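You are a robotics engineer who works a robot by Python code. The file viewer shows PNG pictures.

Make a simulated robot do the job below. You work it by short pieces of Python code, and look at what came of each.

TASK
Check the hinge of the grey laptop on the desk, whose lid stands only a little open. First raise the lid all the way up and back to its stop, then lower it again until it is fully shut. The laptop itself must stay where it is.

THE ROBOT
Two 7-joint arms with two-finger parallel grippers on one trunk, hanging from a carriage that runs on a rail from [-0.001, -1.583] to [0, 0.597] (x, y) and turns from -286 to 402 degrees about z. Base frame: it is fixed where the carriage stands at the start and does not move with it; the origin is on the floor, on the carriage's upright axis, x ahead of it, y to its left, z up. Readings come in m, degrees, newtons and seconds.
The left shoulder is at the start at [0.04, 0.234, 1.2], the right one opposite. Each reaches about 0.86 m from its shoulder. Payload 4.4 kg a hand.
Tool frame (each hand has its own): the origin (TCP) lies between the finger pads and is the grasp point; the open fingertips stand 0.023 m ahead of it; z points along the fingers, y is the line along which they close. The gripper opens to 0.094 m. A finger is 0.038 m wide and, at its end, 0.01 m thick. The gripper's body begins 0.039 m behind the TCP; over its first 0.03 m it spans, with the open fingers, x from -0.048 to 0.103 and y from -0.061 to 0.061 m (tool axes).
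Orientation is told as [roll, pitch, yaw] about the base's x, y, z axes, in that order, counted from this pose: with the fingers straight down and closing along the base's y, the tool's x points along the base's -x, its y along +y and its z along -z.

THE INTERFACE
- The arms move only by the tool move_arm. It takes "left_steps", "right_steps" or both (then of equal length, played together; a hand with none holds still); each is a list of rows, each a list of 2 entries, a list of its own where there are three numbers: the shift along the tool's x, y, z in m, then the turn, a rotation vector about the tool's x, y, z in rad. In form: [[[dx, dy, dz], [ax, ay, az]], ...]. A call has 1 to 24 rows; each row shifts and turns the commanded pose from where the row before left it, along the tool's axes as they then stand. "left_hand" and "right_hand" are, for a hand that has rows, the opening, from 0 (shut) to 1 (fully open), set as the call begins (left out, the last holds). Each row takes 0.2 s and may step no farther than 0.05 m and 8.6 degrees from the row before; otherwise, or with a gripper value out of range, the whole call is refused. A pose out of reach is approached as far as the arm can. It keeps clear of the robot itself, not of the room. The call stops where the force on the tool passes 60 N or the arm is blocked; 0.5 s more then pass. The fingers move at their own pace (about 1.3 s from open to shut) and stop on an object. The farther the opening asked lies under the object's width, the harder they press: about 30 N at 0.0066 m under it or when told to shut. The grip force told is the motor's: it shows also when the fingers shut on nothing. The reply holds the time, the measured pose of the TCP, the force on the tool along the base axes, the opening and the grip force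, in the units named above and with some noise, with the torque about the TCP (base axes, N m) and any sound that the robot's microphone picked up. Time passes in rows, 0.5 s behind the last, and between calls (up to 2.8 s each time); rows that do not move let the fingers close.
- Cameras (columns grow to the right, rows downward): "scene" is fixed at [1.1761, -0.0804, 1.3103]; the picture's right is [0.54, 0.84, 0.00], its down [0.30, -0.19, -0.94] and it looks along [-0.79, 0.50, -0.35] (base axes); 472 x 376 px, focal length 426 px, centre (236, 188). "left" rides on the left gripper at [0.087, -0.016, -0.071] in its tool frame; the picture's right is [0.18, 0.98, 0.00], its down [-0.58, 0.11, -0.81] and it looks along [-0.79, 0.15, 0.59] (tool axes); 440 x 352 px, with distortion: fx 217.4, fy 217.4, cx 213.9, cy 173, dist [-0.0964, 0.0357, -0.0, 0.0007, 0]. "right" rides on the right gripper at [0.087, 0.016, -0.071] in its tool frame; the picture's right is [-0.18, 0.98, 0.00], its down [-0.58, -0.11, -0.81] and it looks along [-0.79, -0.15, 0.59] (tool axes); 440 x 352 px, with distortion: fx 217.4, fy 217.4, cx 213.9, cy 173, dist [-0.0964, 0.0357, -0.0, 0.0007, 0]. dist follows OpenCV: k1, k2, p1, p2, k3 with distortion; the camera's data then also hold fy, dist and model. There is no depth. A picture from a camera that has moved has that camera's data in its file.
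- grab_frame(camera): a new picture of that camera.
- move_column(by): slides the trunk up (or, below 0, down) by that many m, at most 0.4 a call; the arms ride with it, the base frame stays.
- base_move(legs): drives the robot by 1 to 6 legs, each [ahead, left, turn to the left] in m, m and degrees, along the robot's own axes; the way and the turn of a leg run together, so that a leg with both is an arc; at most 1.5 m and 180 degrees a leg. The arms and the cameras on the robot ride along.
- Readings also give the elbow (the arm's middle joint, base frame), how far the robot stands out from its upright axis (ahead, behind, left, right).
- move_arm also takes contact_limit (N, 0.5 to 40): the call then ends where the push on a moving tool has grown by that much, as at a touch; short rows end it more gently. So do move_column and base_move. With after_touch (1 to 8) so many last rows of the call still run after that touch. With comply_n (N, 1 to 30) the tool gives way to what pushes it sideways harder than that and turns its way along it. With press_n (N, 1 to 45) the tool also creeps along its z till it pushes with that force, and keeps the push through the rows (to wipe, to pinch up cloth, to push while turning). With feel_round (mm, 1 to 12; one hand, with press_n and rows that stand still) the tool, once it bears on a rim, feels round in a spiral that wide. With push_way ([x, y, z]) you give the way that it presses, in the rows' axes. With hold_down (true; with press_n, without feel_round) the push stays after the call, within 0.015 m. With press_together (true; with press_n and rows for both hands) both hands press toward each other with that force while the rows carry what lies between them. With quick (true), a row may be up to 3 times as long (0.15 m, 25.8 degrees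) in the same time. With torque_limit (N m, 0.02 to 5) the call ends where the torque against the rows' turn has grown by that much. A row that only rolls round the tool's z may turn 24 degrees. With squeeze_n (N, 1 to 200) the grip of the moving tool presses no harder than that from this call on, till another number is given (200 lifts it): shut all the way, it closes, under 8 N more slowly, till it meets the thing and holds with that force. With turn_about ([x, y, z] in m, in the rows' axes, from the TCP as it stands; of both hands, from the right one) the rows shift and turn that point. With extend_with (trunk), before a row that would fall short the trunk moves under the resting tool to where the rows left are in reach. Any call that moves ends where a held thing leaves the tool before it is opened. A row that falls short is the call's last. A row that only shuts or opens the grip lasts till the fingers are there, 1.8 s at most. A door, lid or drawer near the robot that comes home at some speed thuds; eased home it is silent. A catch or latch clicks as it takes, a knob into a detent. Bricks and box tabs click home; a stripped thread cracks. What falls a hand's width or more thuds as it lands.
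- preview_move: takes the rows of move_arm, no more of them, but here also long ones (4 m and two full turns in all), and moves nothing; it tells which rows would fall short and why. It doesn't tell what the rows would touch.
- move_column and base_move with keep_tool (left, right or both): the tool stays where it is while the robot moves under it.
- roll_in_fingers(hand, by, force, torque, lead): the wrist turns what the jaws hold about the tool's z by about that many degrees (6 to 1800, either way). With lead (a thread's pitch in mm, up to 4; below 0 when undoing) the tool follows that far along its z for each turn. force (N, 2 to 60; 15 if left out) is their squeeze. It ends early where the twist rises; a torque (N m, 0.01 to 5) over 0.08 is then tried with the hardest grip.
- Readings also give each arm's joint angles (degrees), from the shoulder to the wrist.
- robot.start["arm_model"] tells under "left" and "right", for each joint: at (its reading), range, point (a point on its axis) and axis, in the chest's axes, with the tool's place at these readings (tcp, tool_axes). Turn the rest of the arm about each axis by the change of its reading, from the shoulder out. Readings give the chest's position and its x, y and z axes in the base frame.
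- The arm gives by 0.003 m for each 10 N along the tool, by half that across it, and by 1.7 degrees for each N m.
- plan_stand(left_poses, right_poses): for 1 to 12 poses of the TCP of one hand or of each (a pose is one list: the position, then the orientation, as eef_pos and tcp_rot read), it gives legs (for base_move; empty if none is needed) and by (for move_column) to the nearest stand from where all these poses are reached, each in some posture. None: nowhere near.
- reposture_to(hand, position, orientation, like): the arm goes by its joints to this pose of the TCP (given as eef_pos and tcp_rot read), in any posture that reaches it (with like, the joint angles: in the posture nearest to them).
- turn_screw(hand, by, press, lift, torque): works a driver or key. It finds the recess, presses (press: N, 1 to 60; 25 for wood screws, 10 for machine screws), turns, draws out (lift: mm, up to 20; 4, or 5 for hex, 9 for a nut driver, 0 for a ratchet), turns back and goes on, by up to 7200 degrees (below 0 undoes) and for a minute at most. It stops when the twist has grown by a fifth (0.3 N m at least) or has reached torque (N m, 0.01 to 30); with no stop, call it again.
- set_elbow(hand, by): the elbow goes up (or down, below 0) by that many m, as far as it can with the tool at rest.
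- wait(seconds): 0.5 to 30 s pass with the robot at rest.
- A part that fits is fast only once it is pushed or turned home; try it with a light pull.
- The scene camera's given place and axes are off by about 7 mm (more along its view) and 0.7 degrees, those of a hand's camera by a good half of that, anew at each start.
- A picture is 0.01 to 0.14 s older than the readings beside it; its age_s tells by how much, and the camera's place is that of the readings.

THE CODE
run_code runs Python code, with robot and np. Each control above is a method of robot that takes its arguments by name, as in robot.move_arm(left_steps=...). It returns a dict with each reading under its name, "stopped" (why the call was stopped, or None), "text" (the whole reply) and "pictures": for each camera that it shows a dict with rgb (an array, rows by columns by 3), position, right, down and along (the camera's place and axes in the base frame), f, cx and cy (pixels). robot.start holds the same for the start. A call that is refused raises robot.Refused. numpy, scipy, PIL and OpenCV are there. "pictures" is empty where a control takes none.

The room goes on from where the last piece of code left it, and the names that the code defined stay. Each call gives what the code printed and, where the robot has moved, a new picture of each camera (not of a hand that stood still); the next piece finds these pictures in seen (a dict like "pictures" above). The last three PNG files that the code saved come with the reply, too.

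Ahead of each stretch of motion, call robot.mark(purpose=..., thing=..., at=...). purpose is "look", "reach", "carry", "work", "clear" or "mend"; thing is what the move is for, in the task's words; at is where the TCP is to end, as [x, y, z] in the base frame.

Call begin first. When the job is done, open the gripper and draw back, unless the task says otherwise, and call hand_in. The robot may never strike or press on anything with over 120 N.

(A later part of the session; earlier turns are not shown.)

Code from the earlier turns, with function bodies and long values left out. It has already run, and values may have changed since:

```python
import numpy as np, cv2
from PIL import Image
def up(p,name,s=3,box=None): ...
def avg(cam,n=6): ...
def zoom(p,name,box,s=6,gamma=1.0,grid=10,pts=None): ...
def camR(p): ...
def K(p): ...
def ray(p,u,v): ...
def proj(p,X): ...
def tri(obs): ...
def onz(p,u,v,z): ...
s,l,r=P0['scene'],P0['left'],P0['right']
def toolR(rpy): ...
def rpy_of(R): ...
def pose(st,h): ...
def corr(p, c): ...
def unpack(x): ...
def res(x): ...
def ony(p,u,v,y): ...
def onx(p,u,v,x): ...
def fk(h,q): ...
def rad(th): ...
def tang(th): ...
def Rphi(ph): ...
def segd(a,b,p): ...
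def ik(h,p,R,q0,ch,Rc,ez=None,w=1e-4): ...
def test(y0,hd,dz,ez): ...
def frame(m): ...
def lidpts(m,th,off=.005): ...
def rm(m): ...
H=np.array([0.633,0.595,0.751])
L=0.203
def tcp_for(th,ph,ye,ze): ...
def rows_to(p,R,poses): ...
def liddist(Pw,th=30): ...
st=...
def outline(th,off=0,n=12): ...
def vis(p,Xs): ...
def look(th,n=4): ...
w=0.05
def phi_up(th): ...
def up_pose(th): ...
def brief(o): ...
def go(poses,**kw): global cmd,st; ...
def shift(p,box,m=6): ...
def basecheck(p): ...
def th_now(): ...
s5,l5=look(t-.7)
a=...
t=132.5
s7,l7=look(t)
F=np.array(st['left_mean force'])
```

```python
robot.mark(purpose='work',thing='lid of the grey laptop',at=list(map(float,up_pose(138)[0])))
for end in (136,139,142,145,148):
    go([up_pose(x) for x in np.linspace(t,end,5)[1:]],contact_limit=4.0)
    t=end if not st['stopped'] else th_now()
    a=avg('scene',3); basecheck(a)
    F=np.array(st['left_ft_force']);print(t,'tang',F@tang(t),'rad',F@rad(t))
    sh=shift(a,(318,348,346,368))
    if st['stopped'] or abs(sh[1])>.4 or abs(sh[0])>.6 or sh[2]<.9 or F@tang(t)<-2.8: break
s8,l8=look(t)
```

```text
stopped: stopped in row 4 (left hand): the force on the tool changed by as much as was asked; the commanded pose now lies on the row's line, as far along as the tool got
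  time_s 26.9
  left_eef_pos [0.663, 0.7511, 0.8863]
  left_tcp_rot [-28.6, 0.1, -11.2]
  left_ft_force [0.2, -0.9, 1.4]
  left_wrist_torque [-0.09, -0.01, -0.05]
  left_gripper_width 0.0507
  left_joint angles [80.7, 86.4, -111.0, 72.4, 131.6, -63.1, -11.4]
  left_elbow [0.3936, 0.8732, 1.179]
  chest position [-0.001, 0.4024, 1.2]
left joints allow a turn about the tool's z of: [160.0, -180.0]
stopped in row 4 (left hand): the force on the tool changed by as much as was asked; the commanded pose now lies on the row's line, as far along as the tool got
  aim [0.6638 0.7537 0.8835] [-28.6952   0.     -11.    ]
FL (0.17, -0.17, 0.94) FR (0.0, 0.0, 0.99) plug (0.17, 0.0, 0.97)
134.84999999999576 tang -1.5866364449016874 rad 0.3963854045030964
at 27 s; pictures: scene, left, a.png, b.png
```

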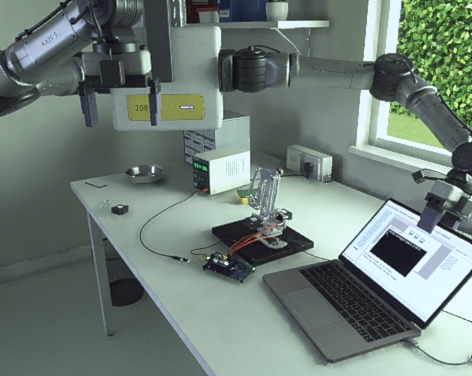

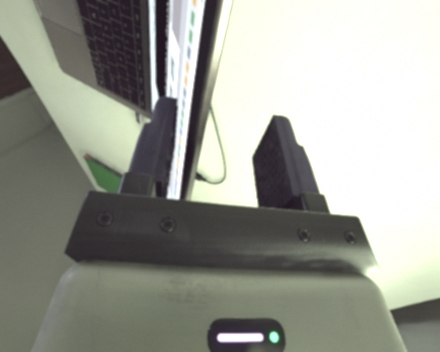

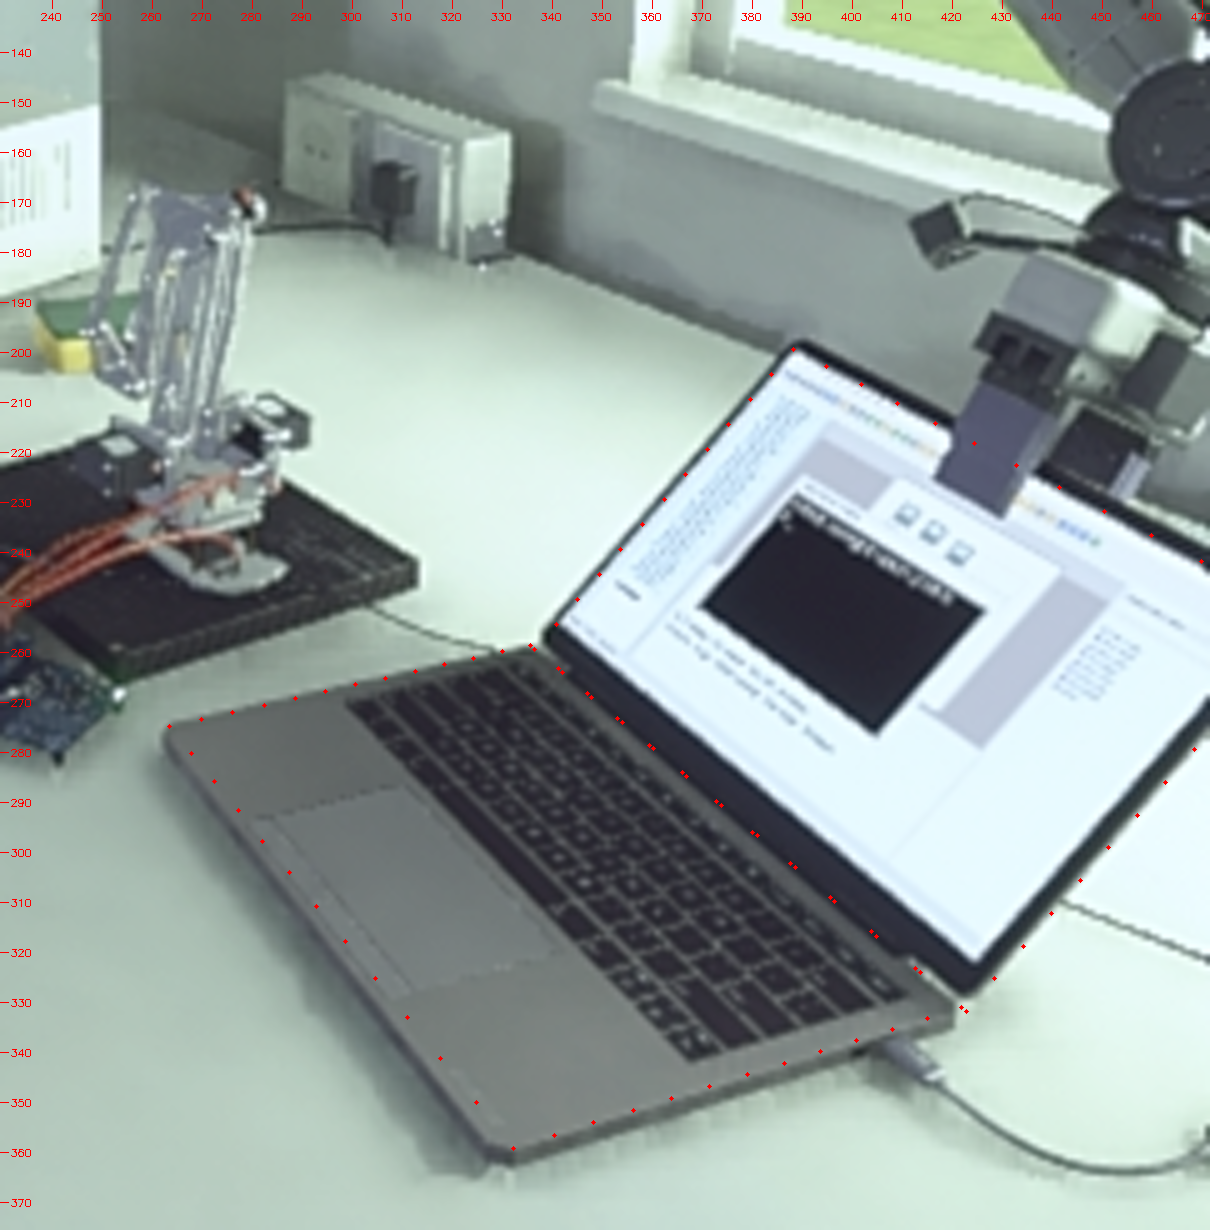

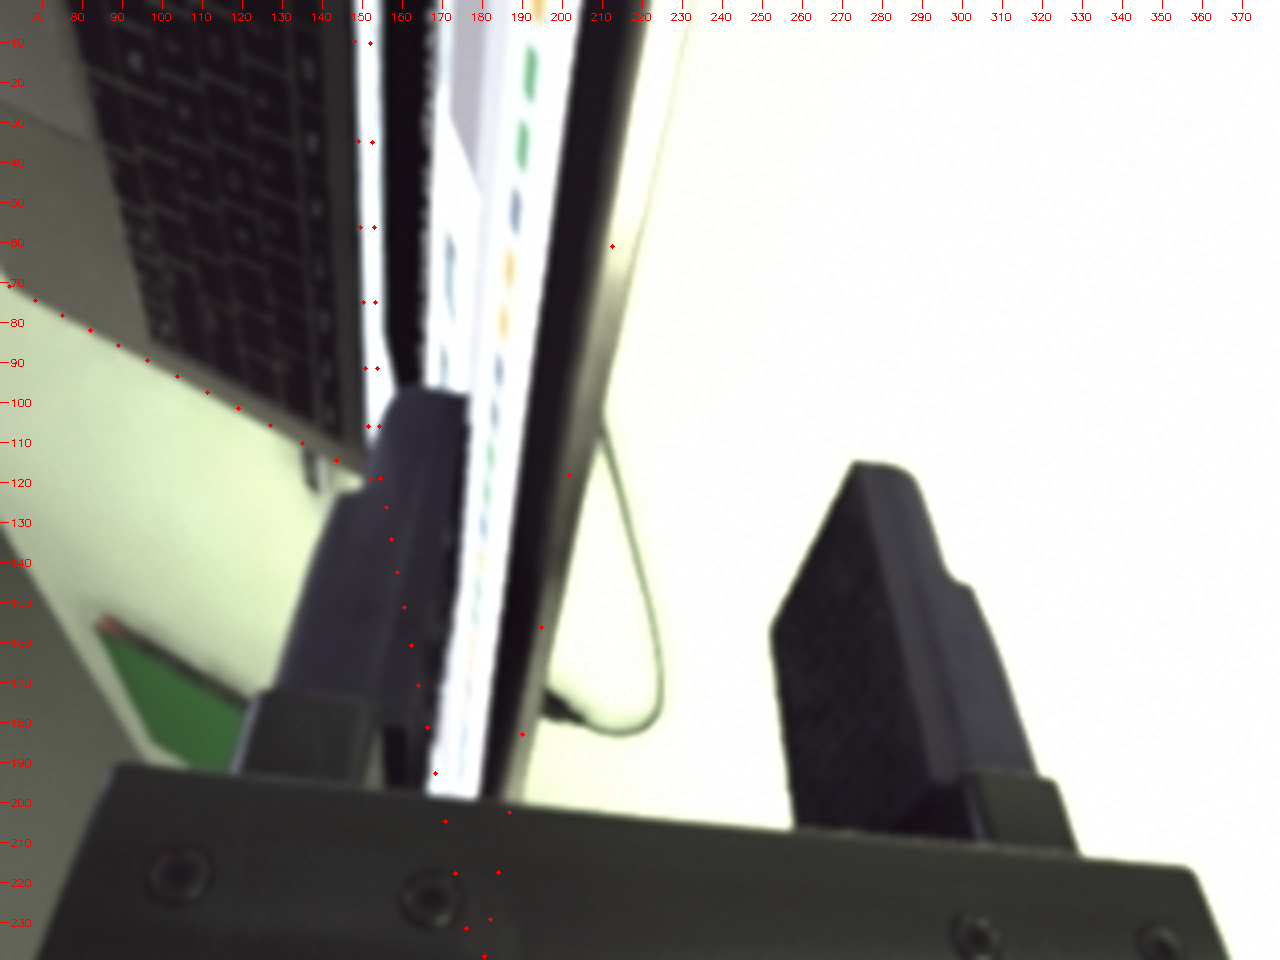

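```python
cmd=list(pose(st,'left'))
go([up_pose(x) for x in (135.4,135.9,136.3,136.3,136.3,136.3)])
t=136.3
s9,l9=look(t); basecheck(s9)
F=np.array(st['left_mean force']);print(t,'tang',F@tang(t),'rad',F@rad(t))
```

```text
stopped: None
  time_s 28.1
  left_eef_pos [0.6653, 0.7529, 0.8814]
  left_tcp_rot [-28.9, -0.3, -10.9]
  left_ft_force [-1.1, -2.2, 3.2]
  left_wrist_torque [-0.09, 0.04, -0.01]
  left_gripper_width 0.051
  left_joint angles [80.0, 86.2, -111.2, 71.5, 133.1, -62.6, -12.8]
  left_elbow [0.3956, 0.8708, 1.1794]
  chest position [-0.0011, 0.4023, 1.2]
left_mean force: [-1.65, -2.4, 3.02]
right_mean force: [0.0, 0.01, -0.45]
left joints allow a turn about the tool's z of: [160.0, -180.0]
  aim [0.664  0.7544 0.8826] [-28.9038   0.     -11.    ]
FL (0.17, -1.83, 0.91) FR (0.17, -1.0, 0.89) plug (0.33, -0.17, 0.97)
136.3 tang -4.02852812830476 rad 0.15560754643547067
at 28 s; pictures: scene, left, a.png, b.png
```

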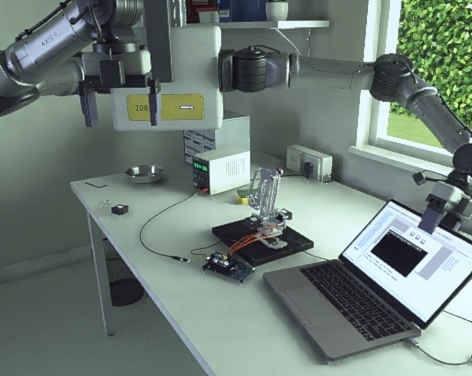

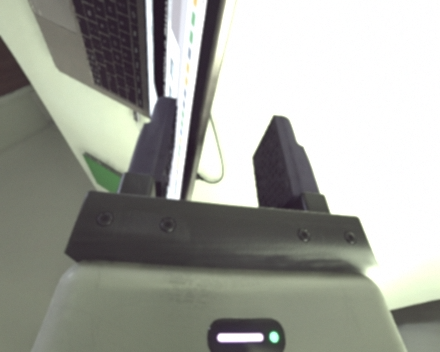

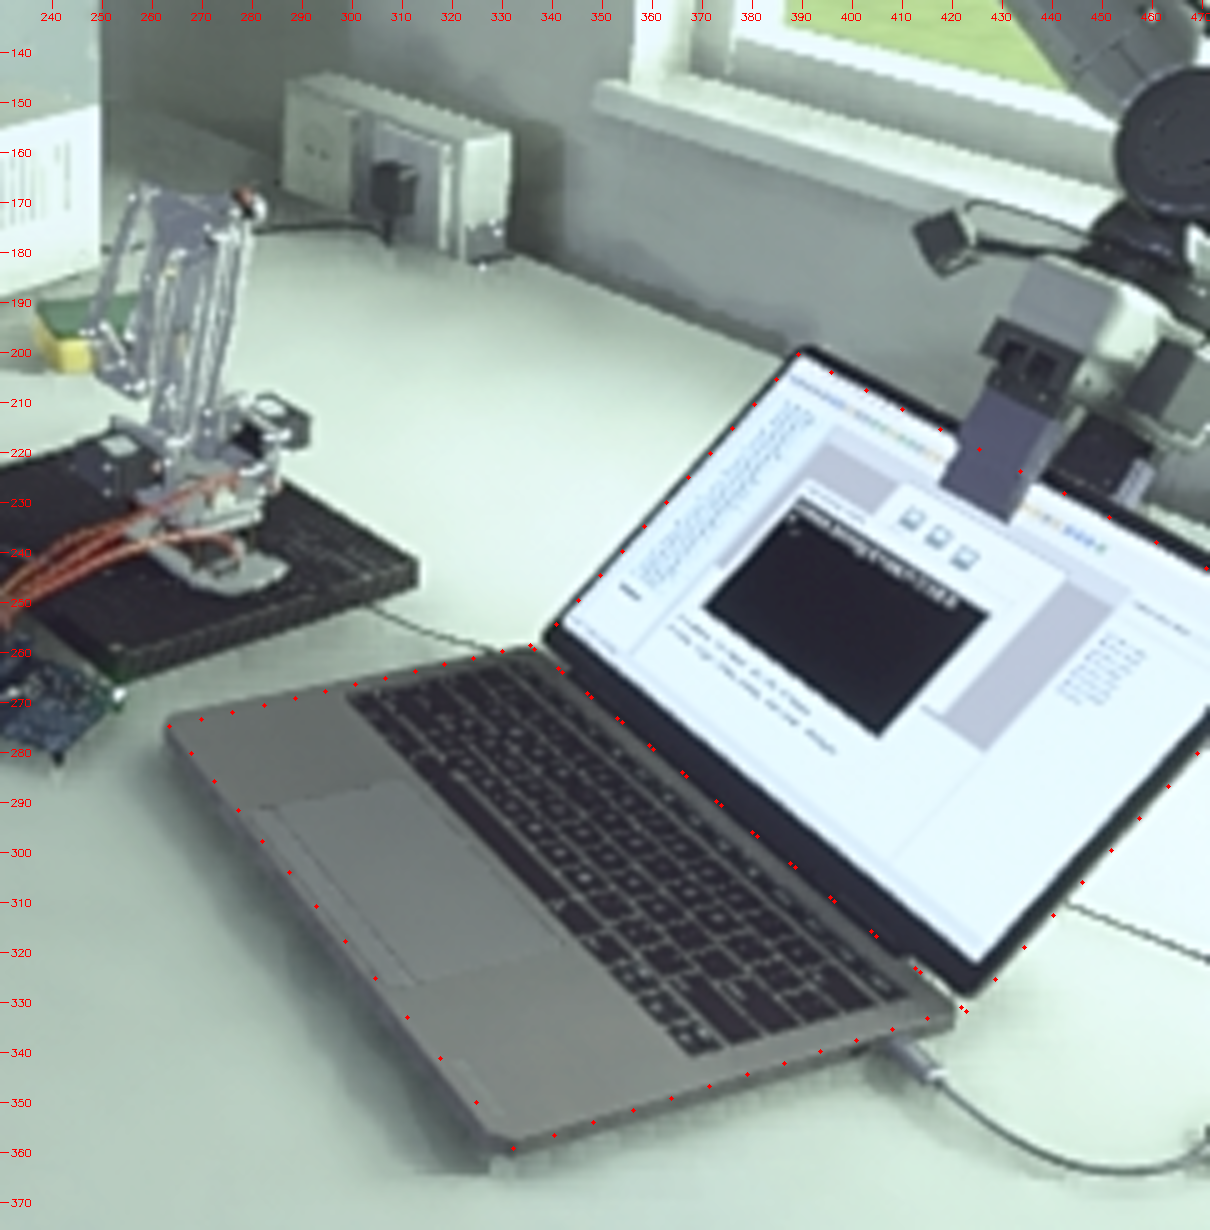

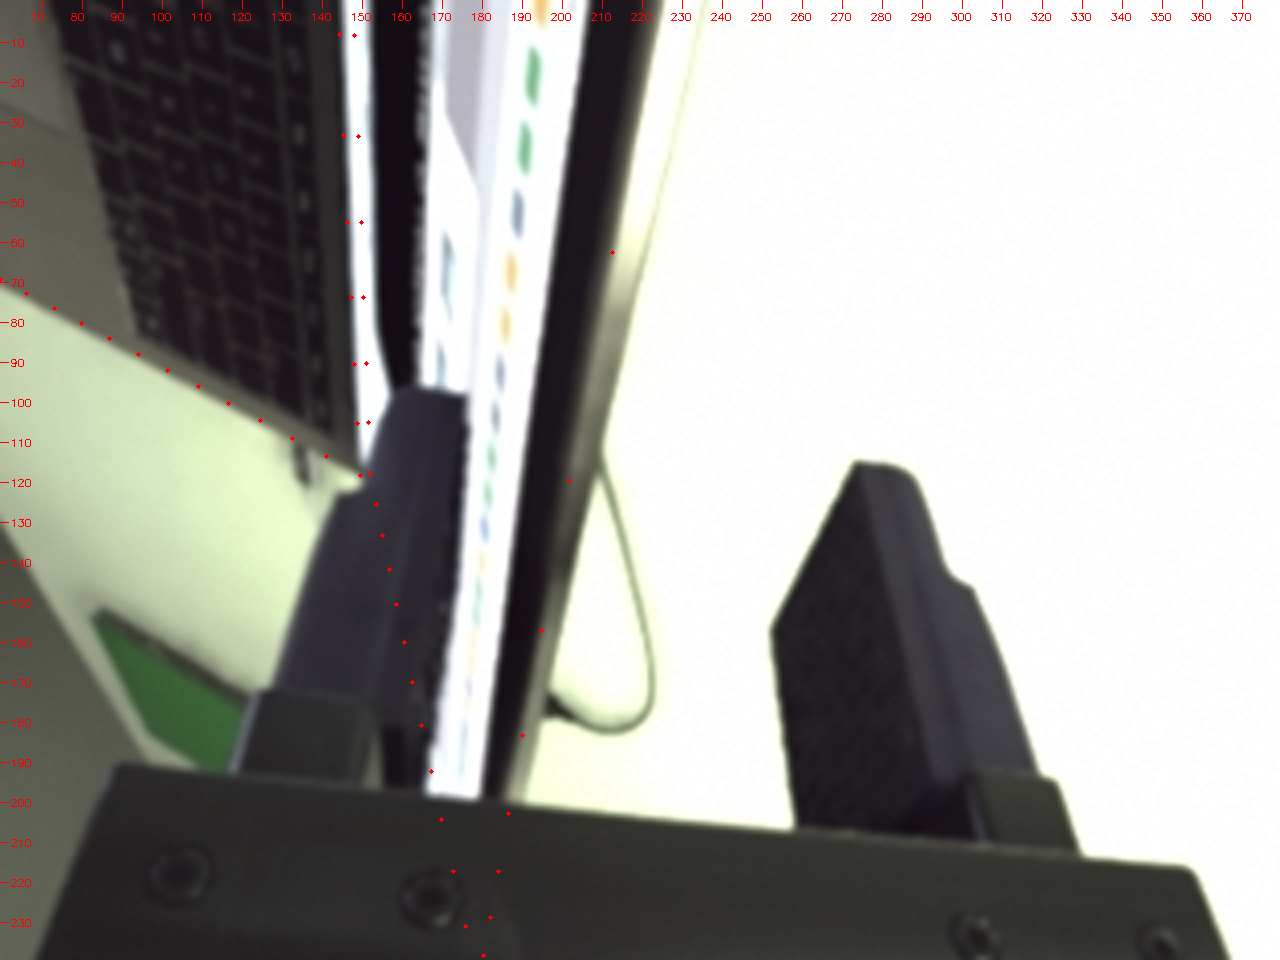

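```python
from scipy.interpolate import PchipInterpolator
phi_dn=PchipInterpolator([-10,0,30,70,100,135],[89,89,89,92,101,117])
def dn_pose(th):
    ph=float(phi_dn(th)); R=Rphi(ph)
    if th>ph: return H+L*rad(th)+.005*tang(th)-R@np.array([0,w/2,-.001]),R
    return H+(L-.024)*rad(th)+.005*tang(th)-R@np.array([0,w/2,.023]),R
A=up_pose(134.4); Bp=dn_pose(135)
cross=[(A[0]+(Bp[0]-A[0])*k,Rphi(phi_up(134.4)+(117-phi_up(134.4))*k)) for k in(.2,.55,.85,1)]
ths=[133,129.5,125,119.5,113.5,107,100.5,94,87.5,81,74.5,68,62,56.5,52,48.5,46.5]
ps=[up_pose(x) for x in(135.7,135.1,134.4)]+cross+[dn_pose(x) for x in ths]
pv=robot.preview_move(left_steps=rows_to(cmd[0],cmd[1],ps[::2]+[dn_pose(x) for x in(40,30,20,10,0)]))['text']; print(pv)
if 'every row' in pv:
    robot.mark(purpose='work',thing='lid of the grey laptop',at=list(map(float,ps[-1][0])))
    go(ps)
    s10,l10=look(46.5); basecheck(s10)
```

```text
every row is in reach
stopped: None
  time_s 33.3
  left_eef_pos [0.608, 0.4557, 0.9076]
  left_tcp_rot [0.4, -0.2, -11.0]
  left_ft_force [0.6, 1.3, 0.4]
  left_wrist_torque [0.02, -0.03, -0.06]
  left_gripper_width 0.0502
  left_joint angles [86.3, 61.0, -106.9, 102.8, 83.1, -71.1, 63.8]
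  left_elbow [0.497, 0.7381, 1.1793]
  chest position [0.0004, 0.4017, 1.2017]
left joints allow a turn about the tool's z of: [230.0, -110.0]
  aim [0.6054 0.4529 0.9071] [  0.3837   0.     -11.    ]
FL (0.0, 0.0, 0.99) FR (0.0, 0.0, 0.99) plug (0.17, -0.17, 0.98)
at 33 s; pictures: scene, left, a.png, b.png
```

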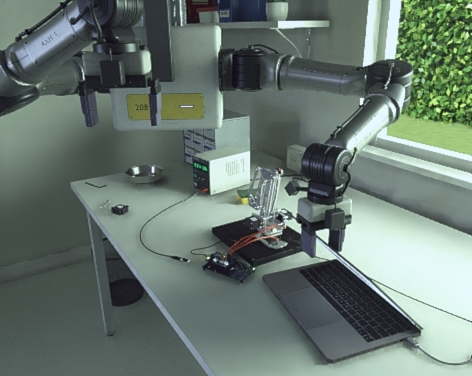

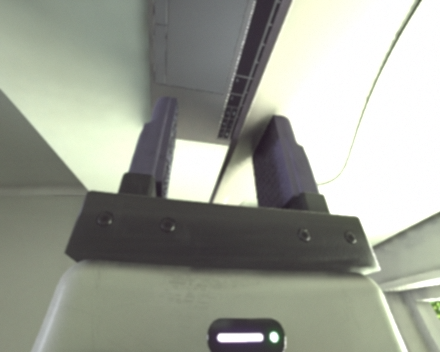

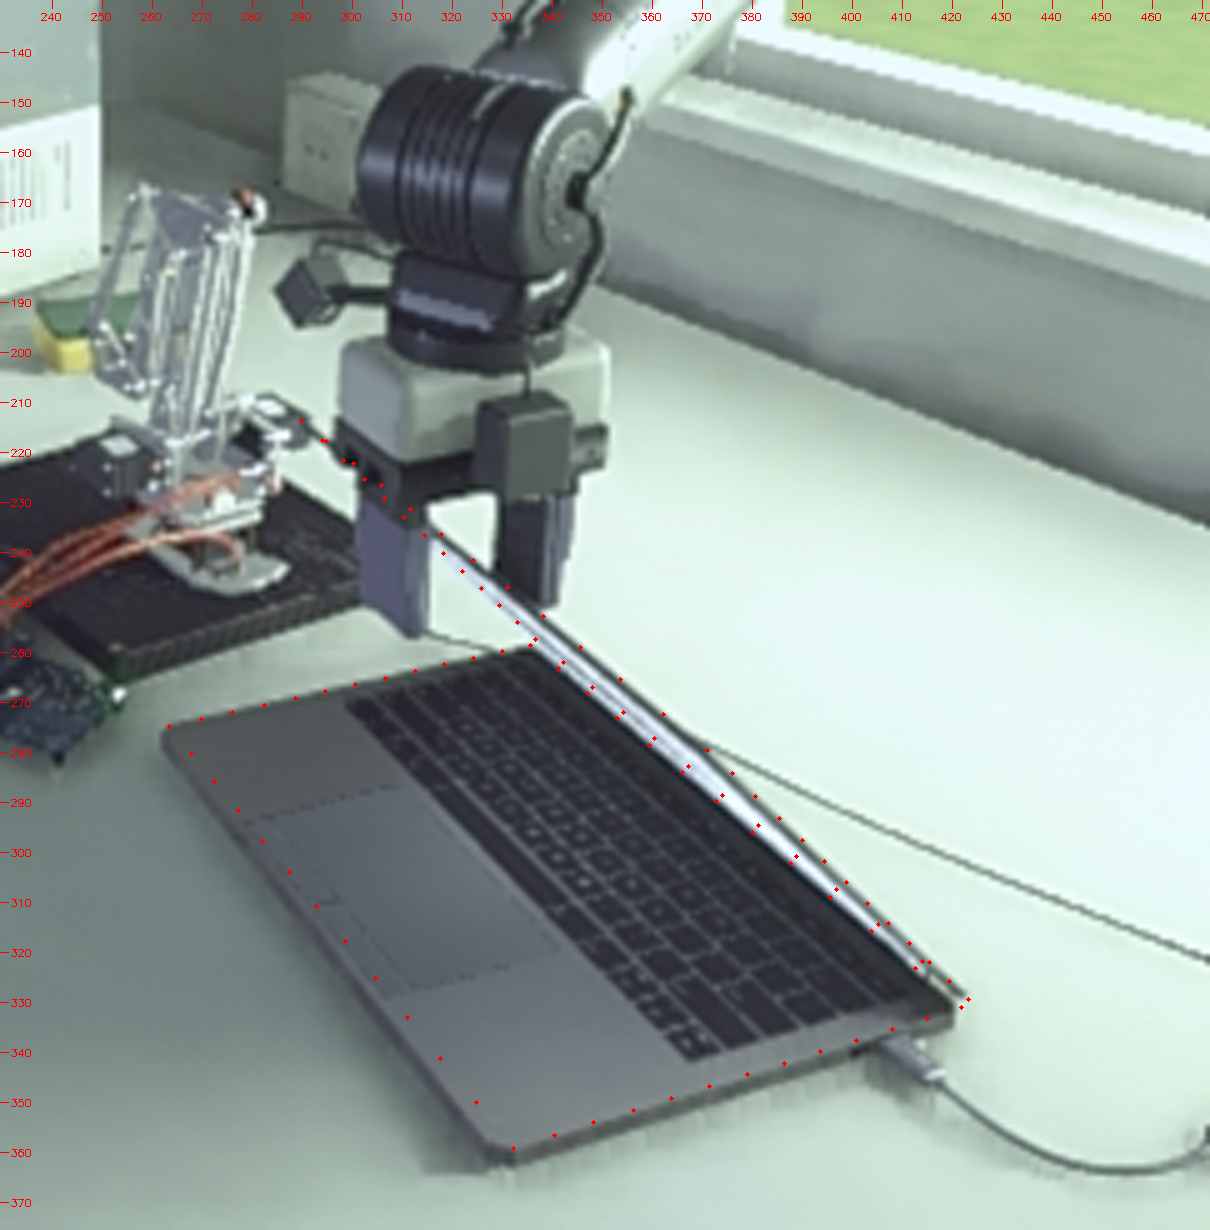

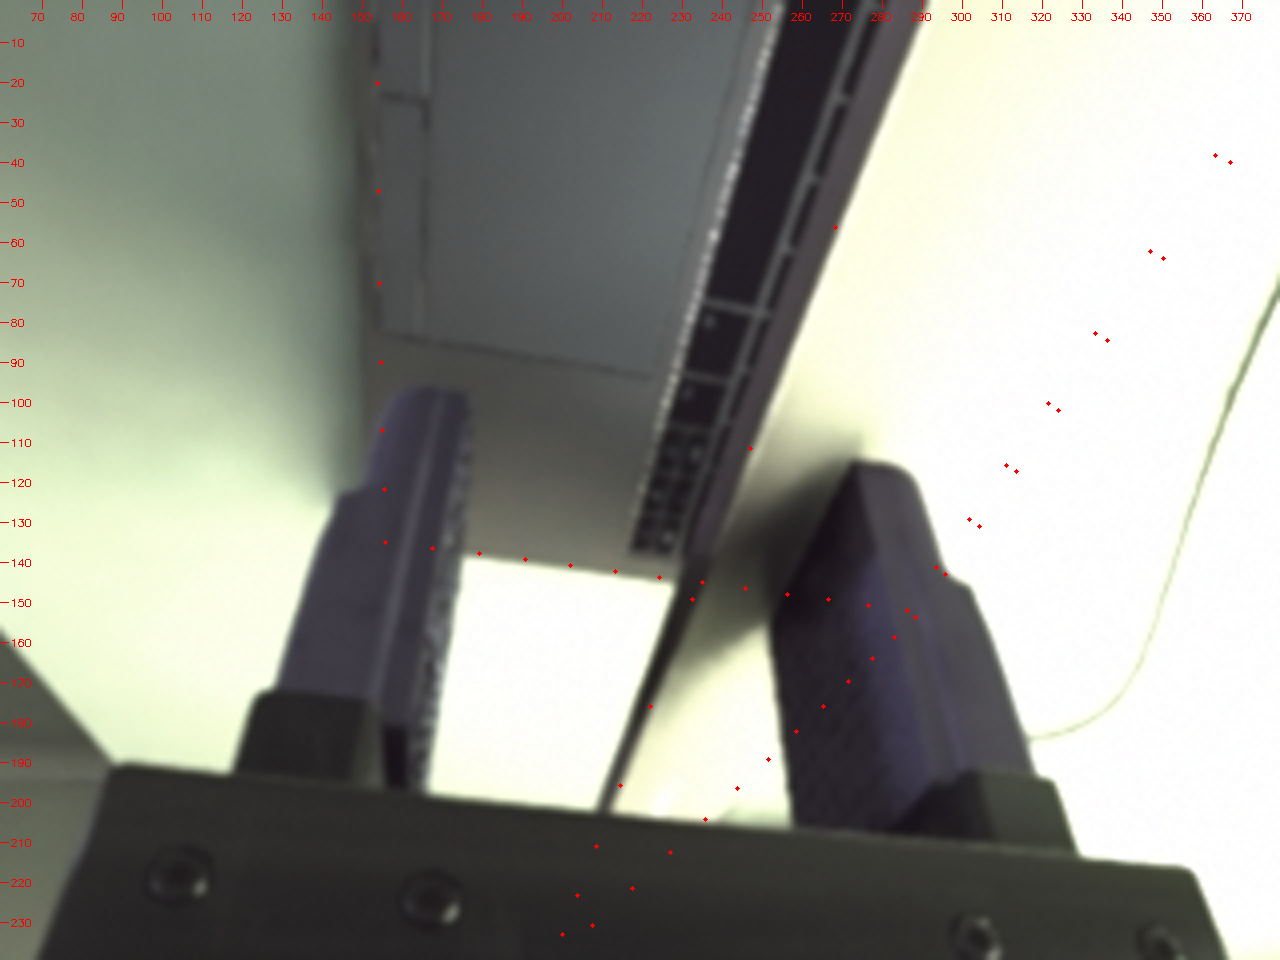

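```python
cmd=[np.array(st['left_eef_pos']),cmd[1]]
robot.mark(purpose='work',thing='lid of the grey laptop',at=list(map(float,dn_pose(0)[0])))
go([dn_pose(x) for x in(45,42,38,33.5,29,24.5,20,16,12.5,9.5,7,5.2,4)])
if not st['stopped'] and np.linalg.norm(st['left_ft_force'])<4:
    go([dn_pose(x) for x in np.arange(3.5,-2.1,-.5)],contact_limit=6.0)
s11,l11=look(0); basecheck(s11)
zoom(s11,'c.png',(250,230,450,376),7,0.8)
```

```text
stopped: None
  time_s 36.2
  left_eef_pos [0.5934, 0.3908, 0.79]
  left_tcp_rot [1.2, 0.0, -10.9]
  left_ft_force [-0.1, -0.1, 1.5]
  left_wrist_torque [0.02, -0.04, 0.01]
  left_gripper_width 0.0501
  left_joint angles [74.9, 46.9, -109.2, 90.5, 77.5, -61.4, 69.4]
  left_elbow [0.5146, 0.6568, 1.1185]
  chest position [0.0003, 0.4011, 1.2013]
left joints allow a turn about the tool's z of: [240.0, -100.0]
  aim [0.5941 0.3951 0.791 ] [  1.  -0. -11.]
stopped: stopped in row 10 (left hand): the force on the tool changed by as much as was asked; the commanded pose now lies on the row's line, as far along as the tool got
  time_s 38.7
  left_eef_pos [0.5946, 0.392, 0.7784]
  left_tcp_rot [1.2, 0.0, -10.9]
  left_ft_force [-0.7, 0.5, 0.4]
  left_wrist_torque [-0.01, -0.02, 0.01]
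  left_gripper_width 0.0501
  left_joint angles [73.6, 46.2, -109.0, 89.0, 77.1, -60.6, 68.9]
  left_elbow [0.5151, 0.6568, 1.1129]
  chest position [0.0004, 0.4012, 1.2012]
left joints allow a turn about the tool's z of: [240.0, -100.0]
heard: thud
stopped in row 10 (left hand): the force on the tool changed by as much as was asked; the commanded pose now lies on the row's line, as far along as the tool got
  aim [0.594  0.3943 0.7723] [  1.  -0. -11.]
FL (-4.5, 1.83, 0.75) FR (3.67, -1.0, 0.91) plug (0.17, 0.0, 0.97)
at 39 s; pictures: scene, left, a.png, b.png, c.png
```

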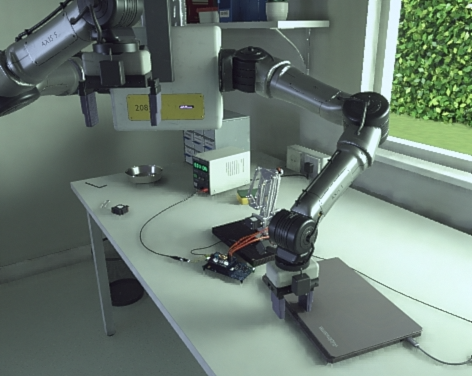

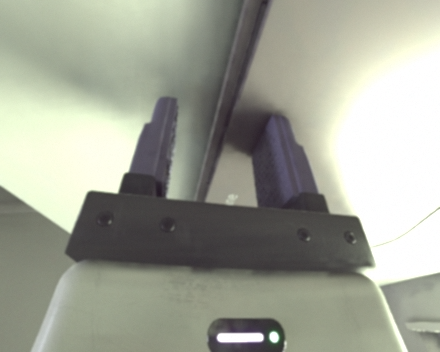

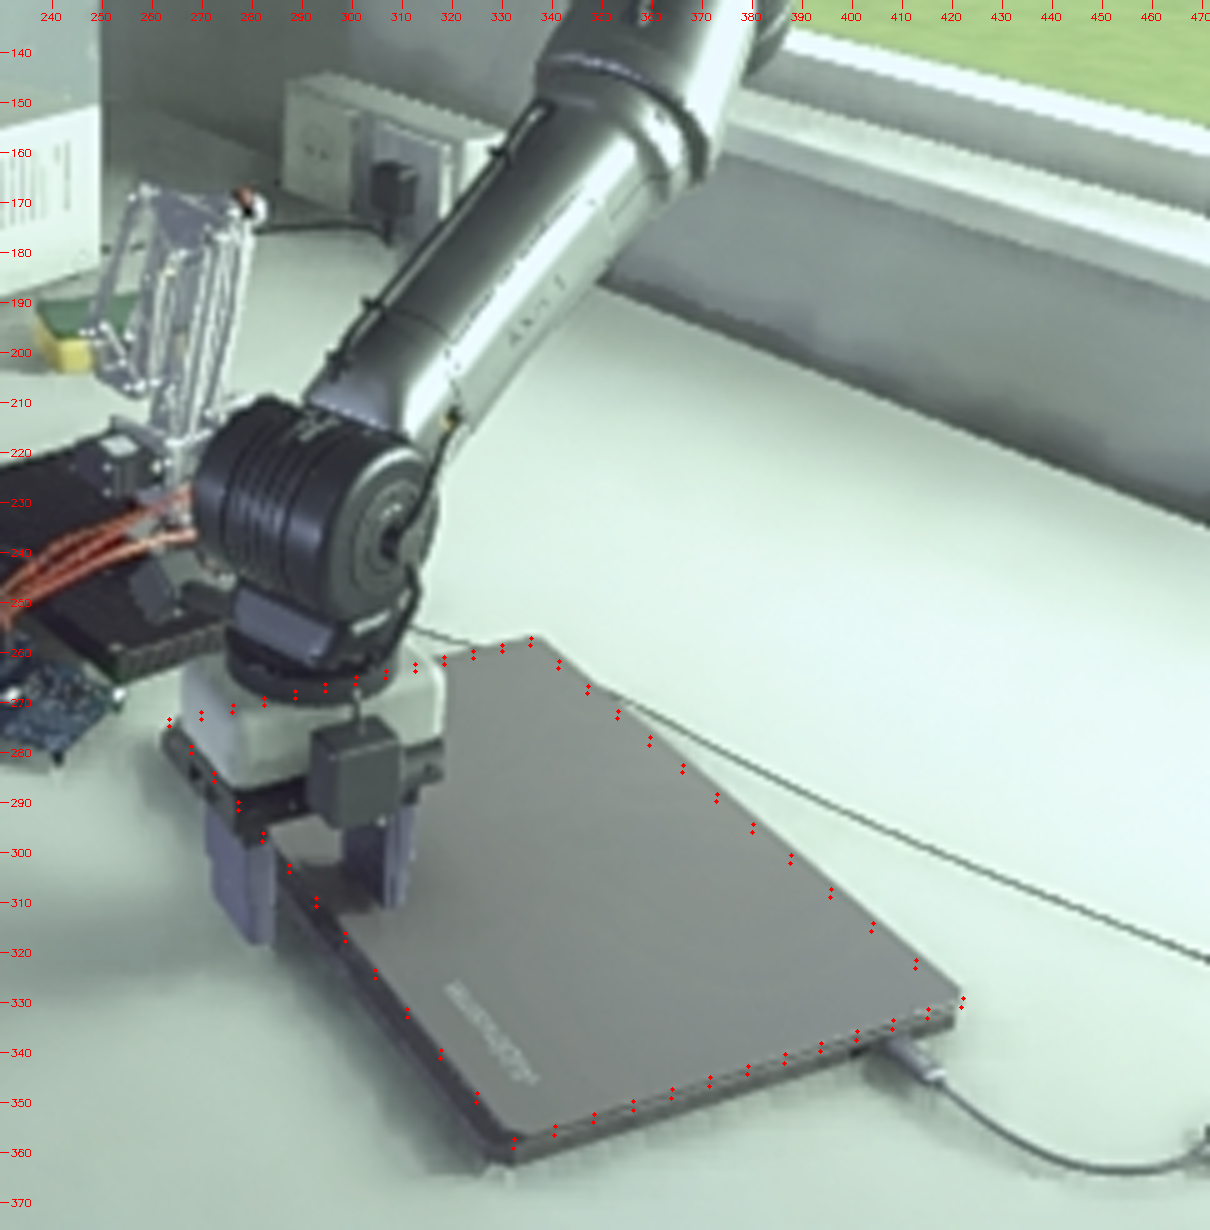

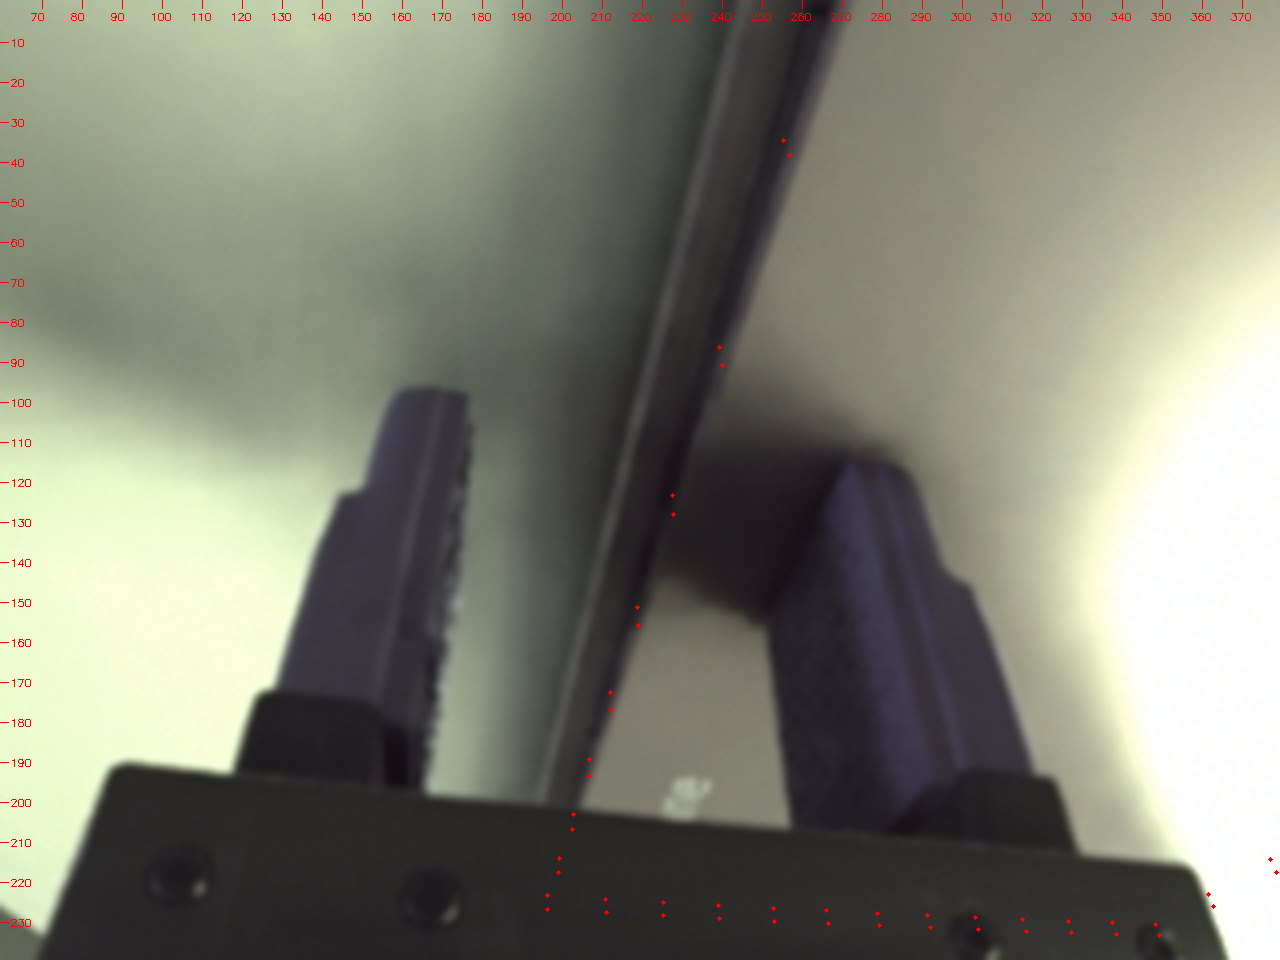

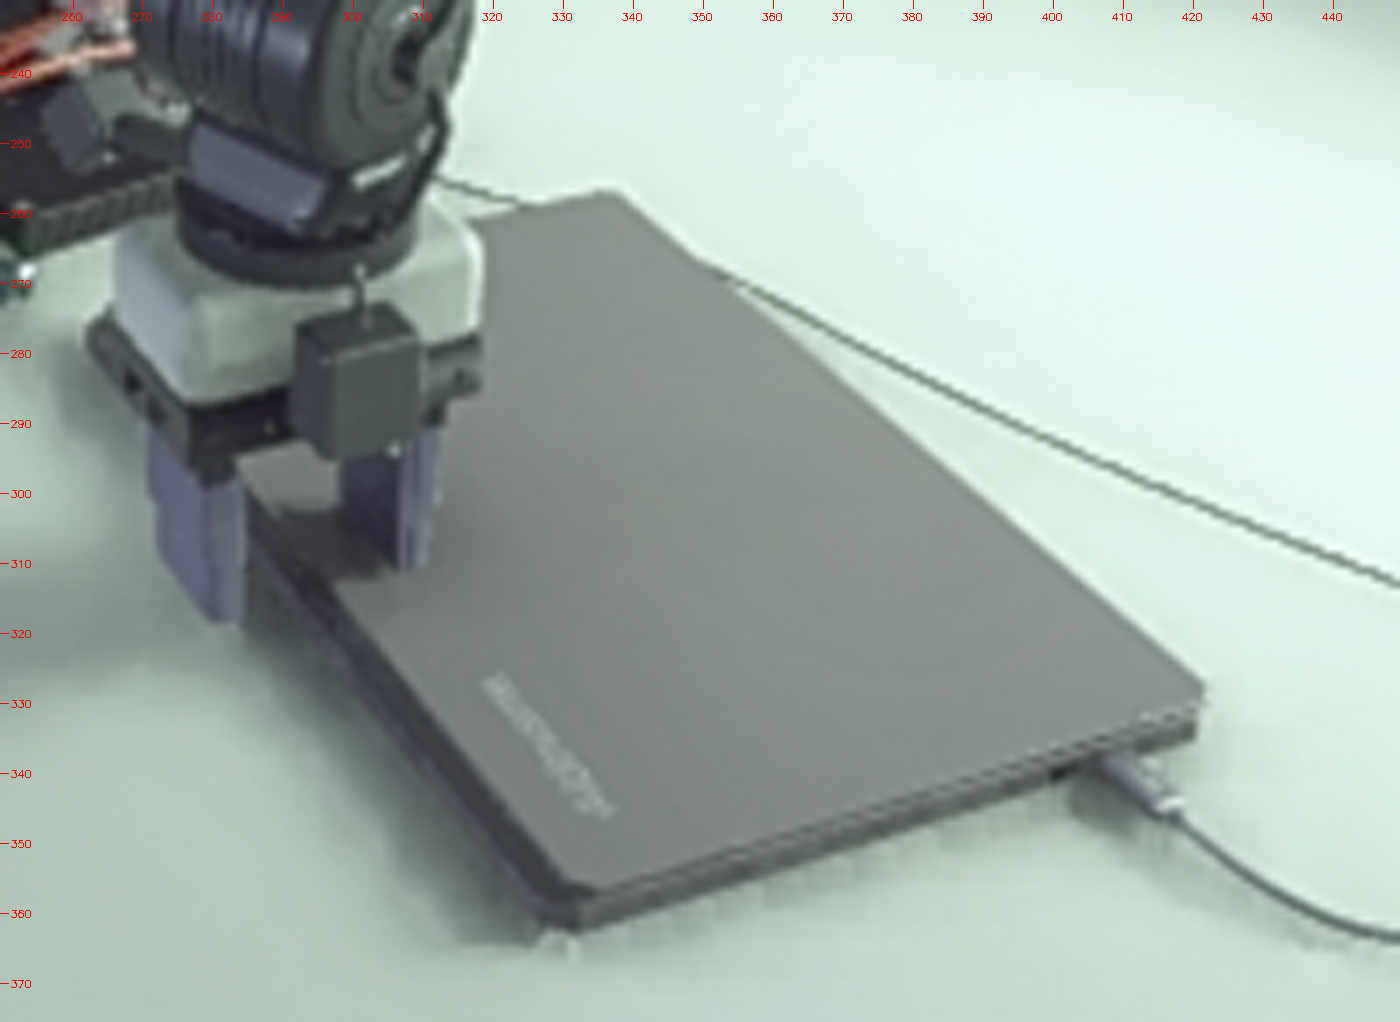

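```python
p0,Rr=cmd; tgt=p0+np.array([0,-.04,.18])
robot.mark(purpose='clear',thing='lid of the grey laptop',at=list(map(float,tgt)))
go([(p0+np.array([0,-.04*k*k,.18*k]),Rr) for k in(.06,.18,.36,.56,.75,.9,1)],left_hand=1.0)
a=avg('scene',6)
zoom(a,'a.png',(250,230,450,376),7,0.8)
Image.fromarray(np.hstack([s['rgb'],a['rgb']])).resize((1888,752),Image.BICUBIC).save('b.png')
print('plug',shift(a,(398,335,424,350)),'board',shift(a,(200,250,256,285)))
```

```text
stopped: None
  time_s 40.6
  left_eef_pos [0.5939, 0.3537, 0.9592]
  left_tcp_rot [1.1, -0.1, -10.9]
  left_ft_force [-0.1, -0.2, 0.2]
  left_wrist_torque [0.0, -0.06, 0.01]
  left_gripper_width 0.094
  left_joint angles [91.0, 48.4, -103.7, 100.1, 88.0, -78.2, 72.3]
  left_elbow [0.5236, 0.6622, 1.193]
  chest position [0.0007, 0.4006, 1.1971]
left joints allow a turn about the tool's z of: [240.0, -100.0]
  aim [0.5946 0.352  0.9584] [  1.2   0.  -10.9]
plug (0.17, 0.0, 0.97) board (0.0, 0.0, 0.89)
at 41 s; pictures: scene, left, a.png, b.png
```

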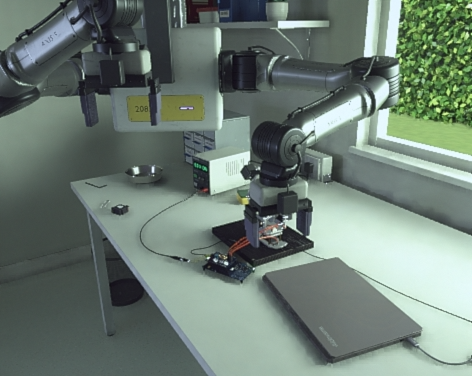

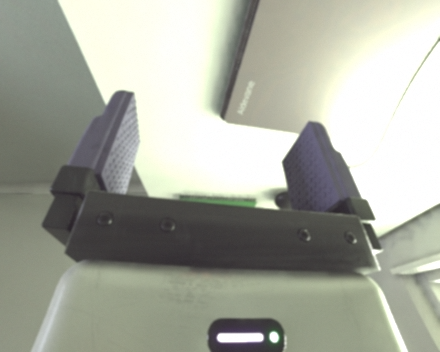

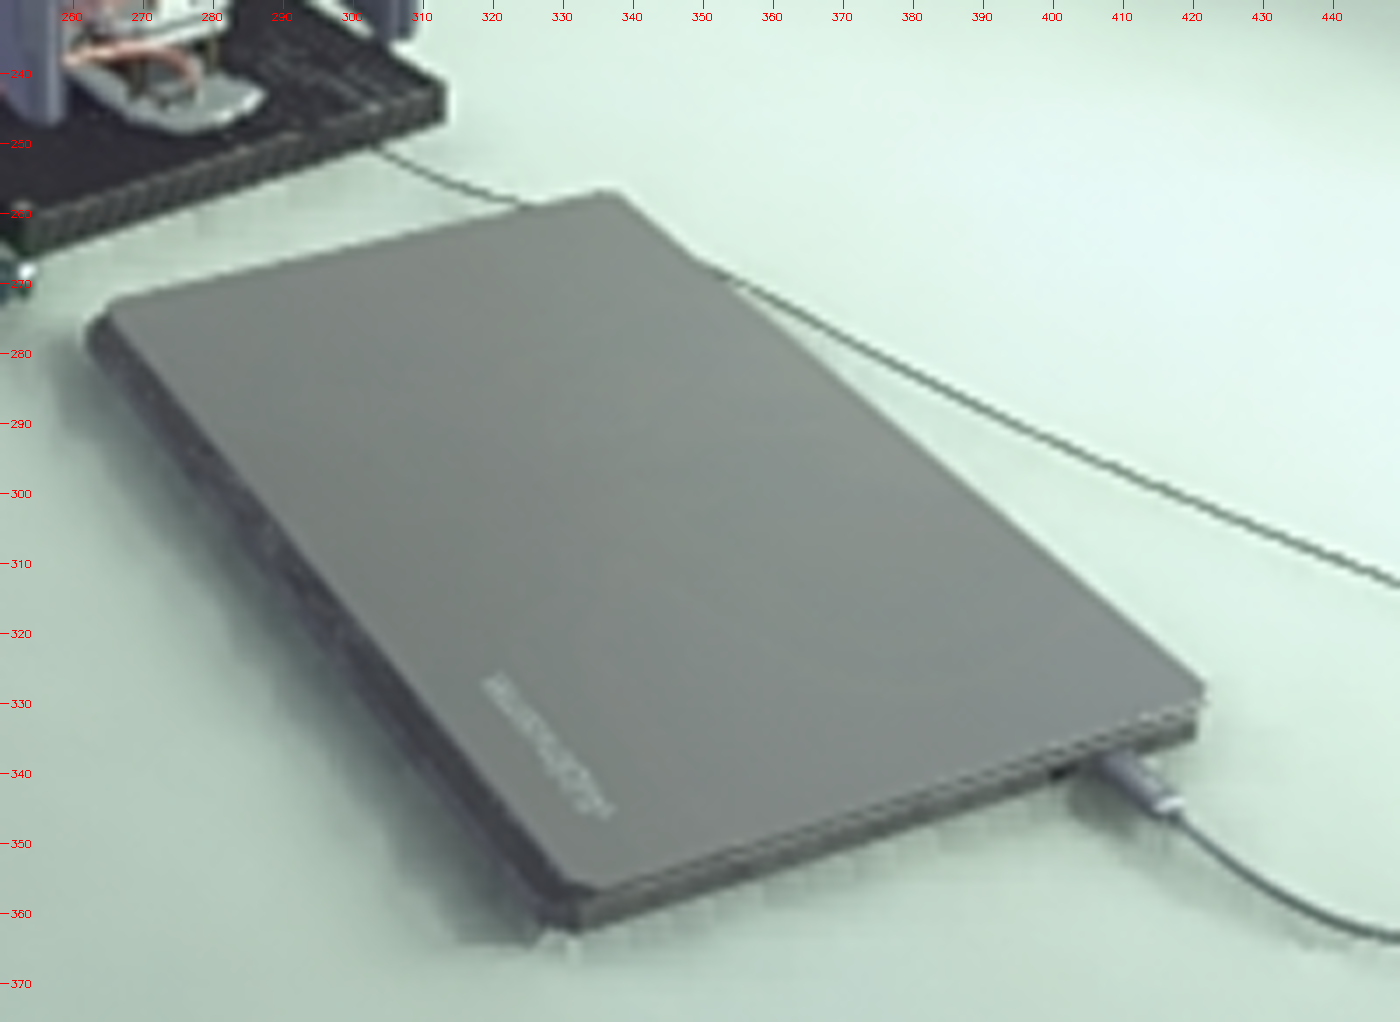

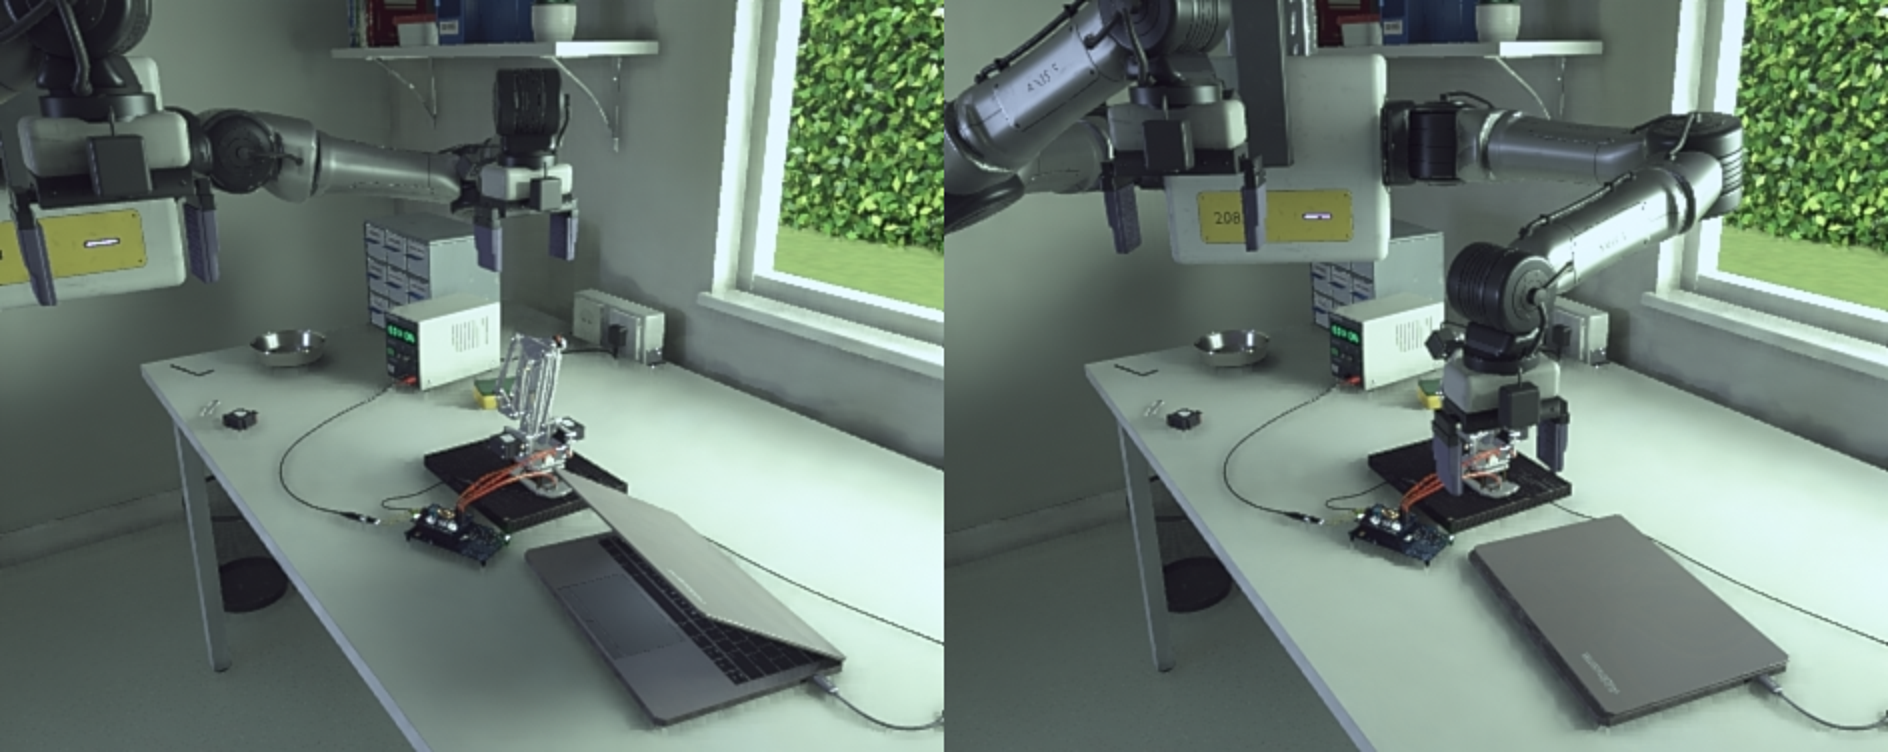

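Request:
hand_in()

```text
Handed in.
```

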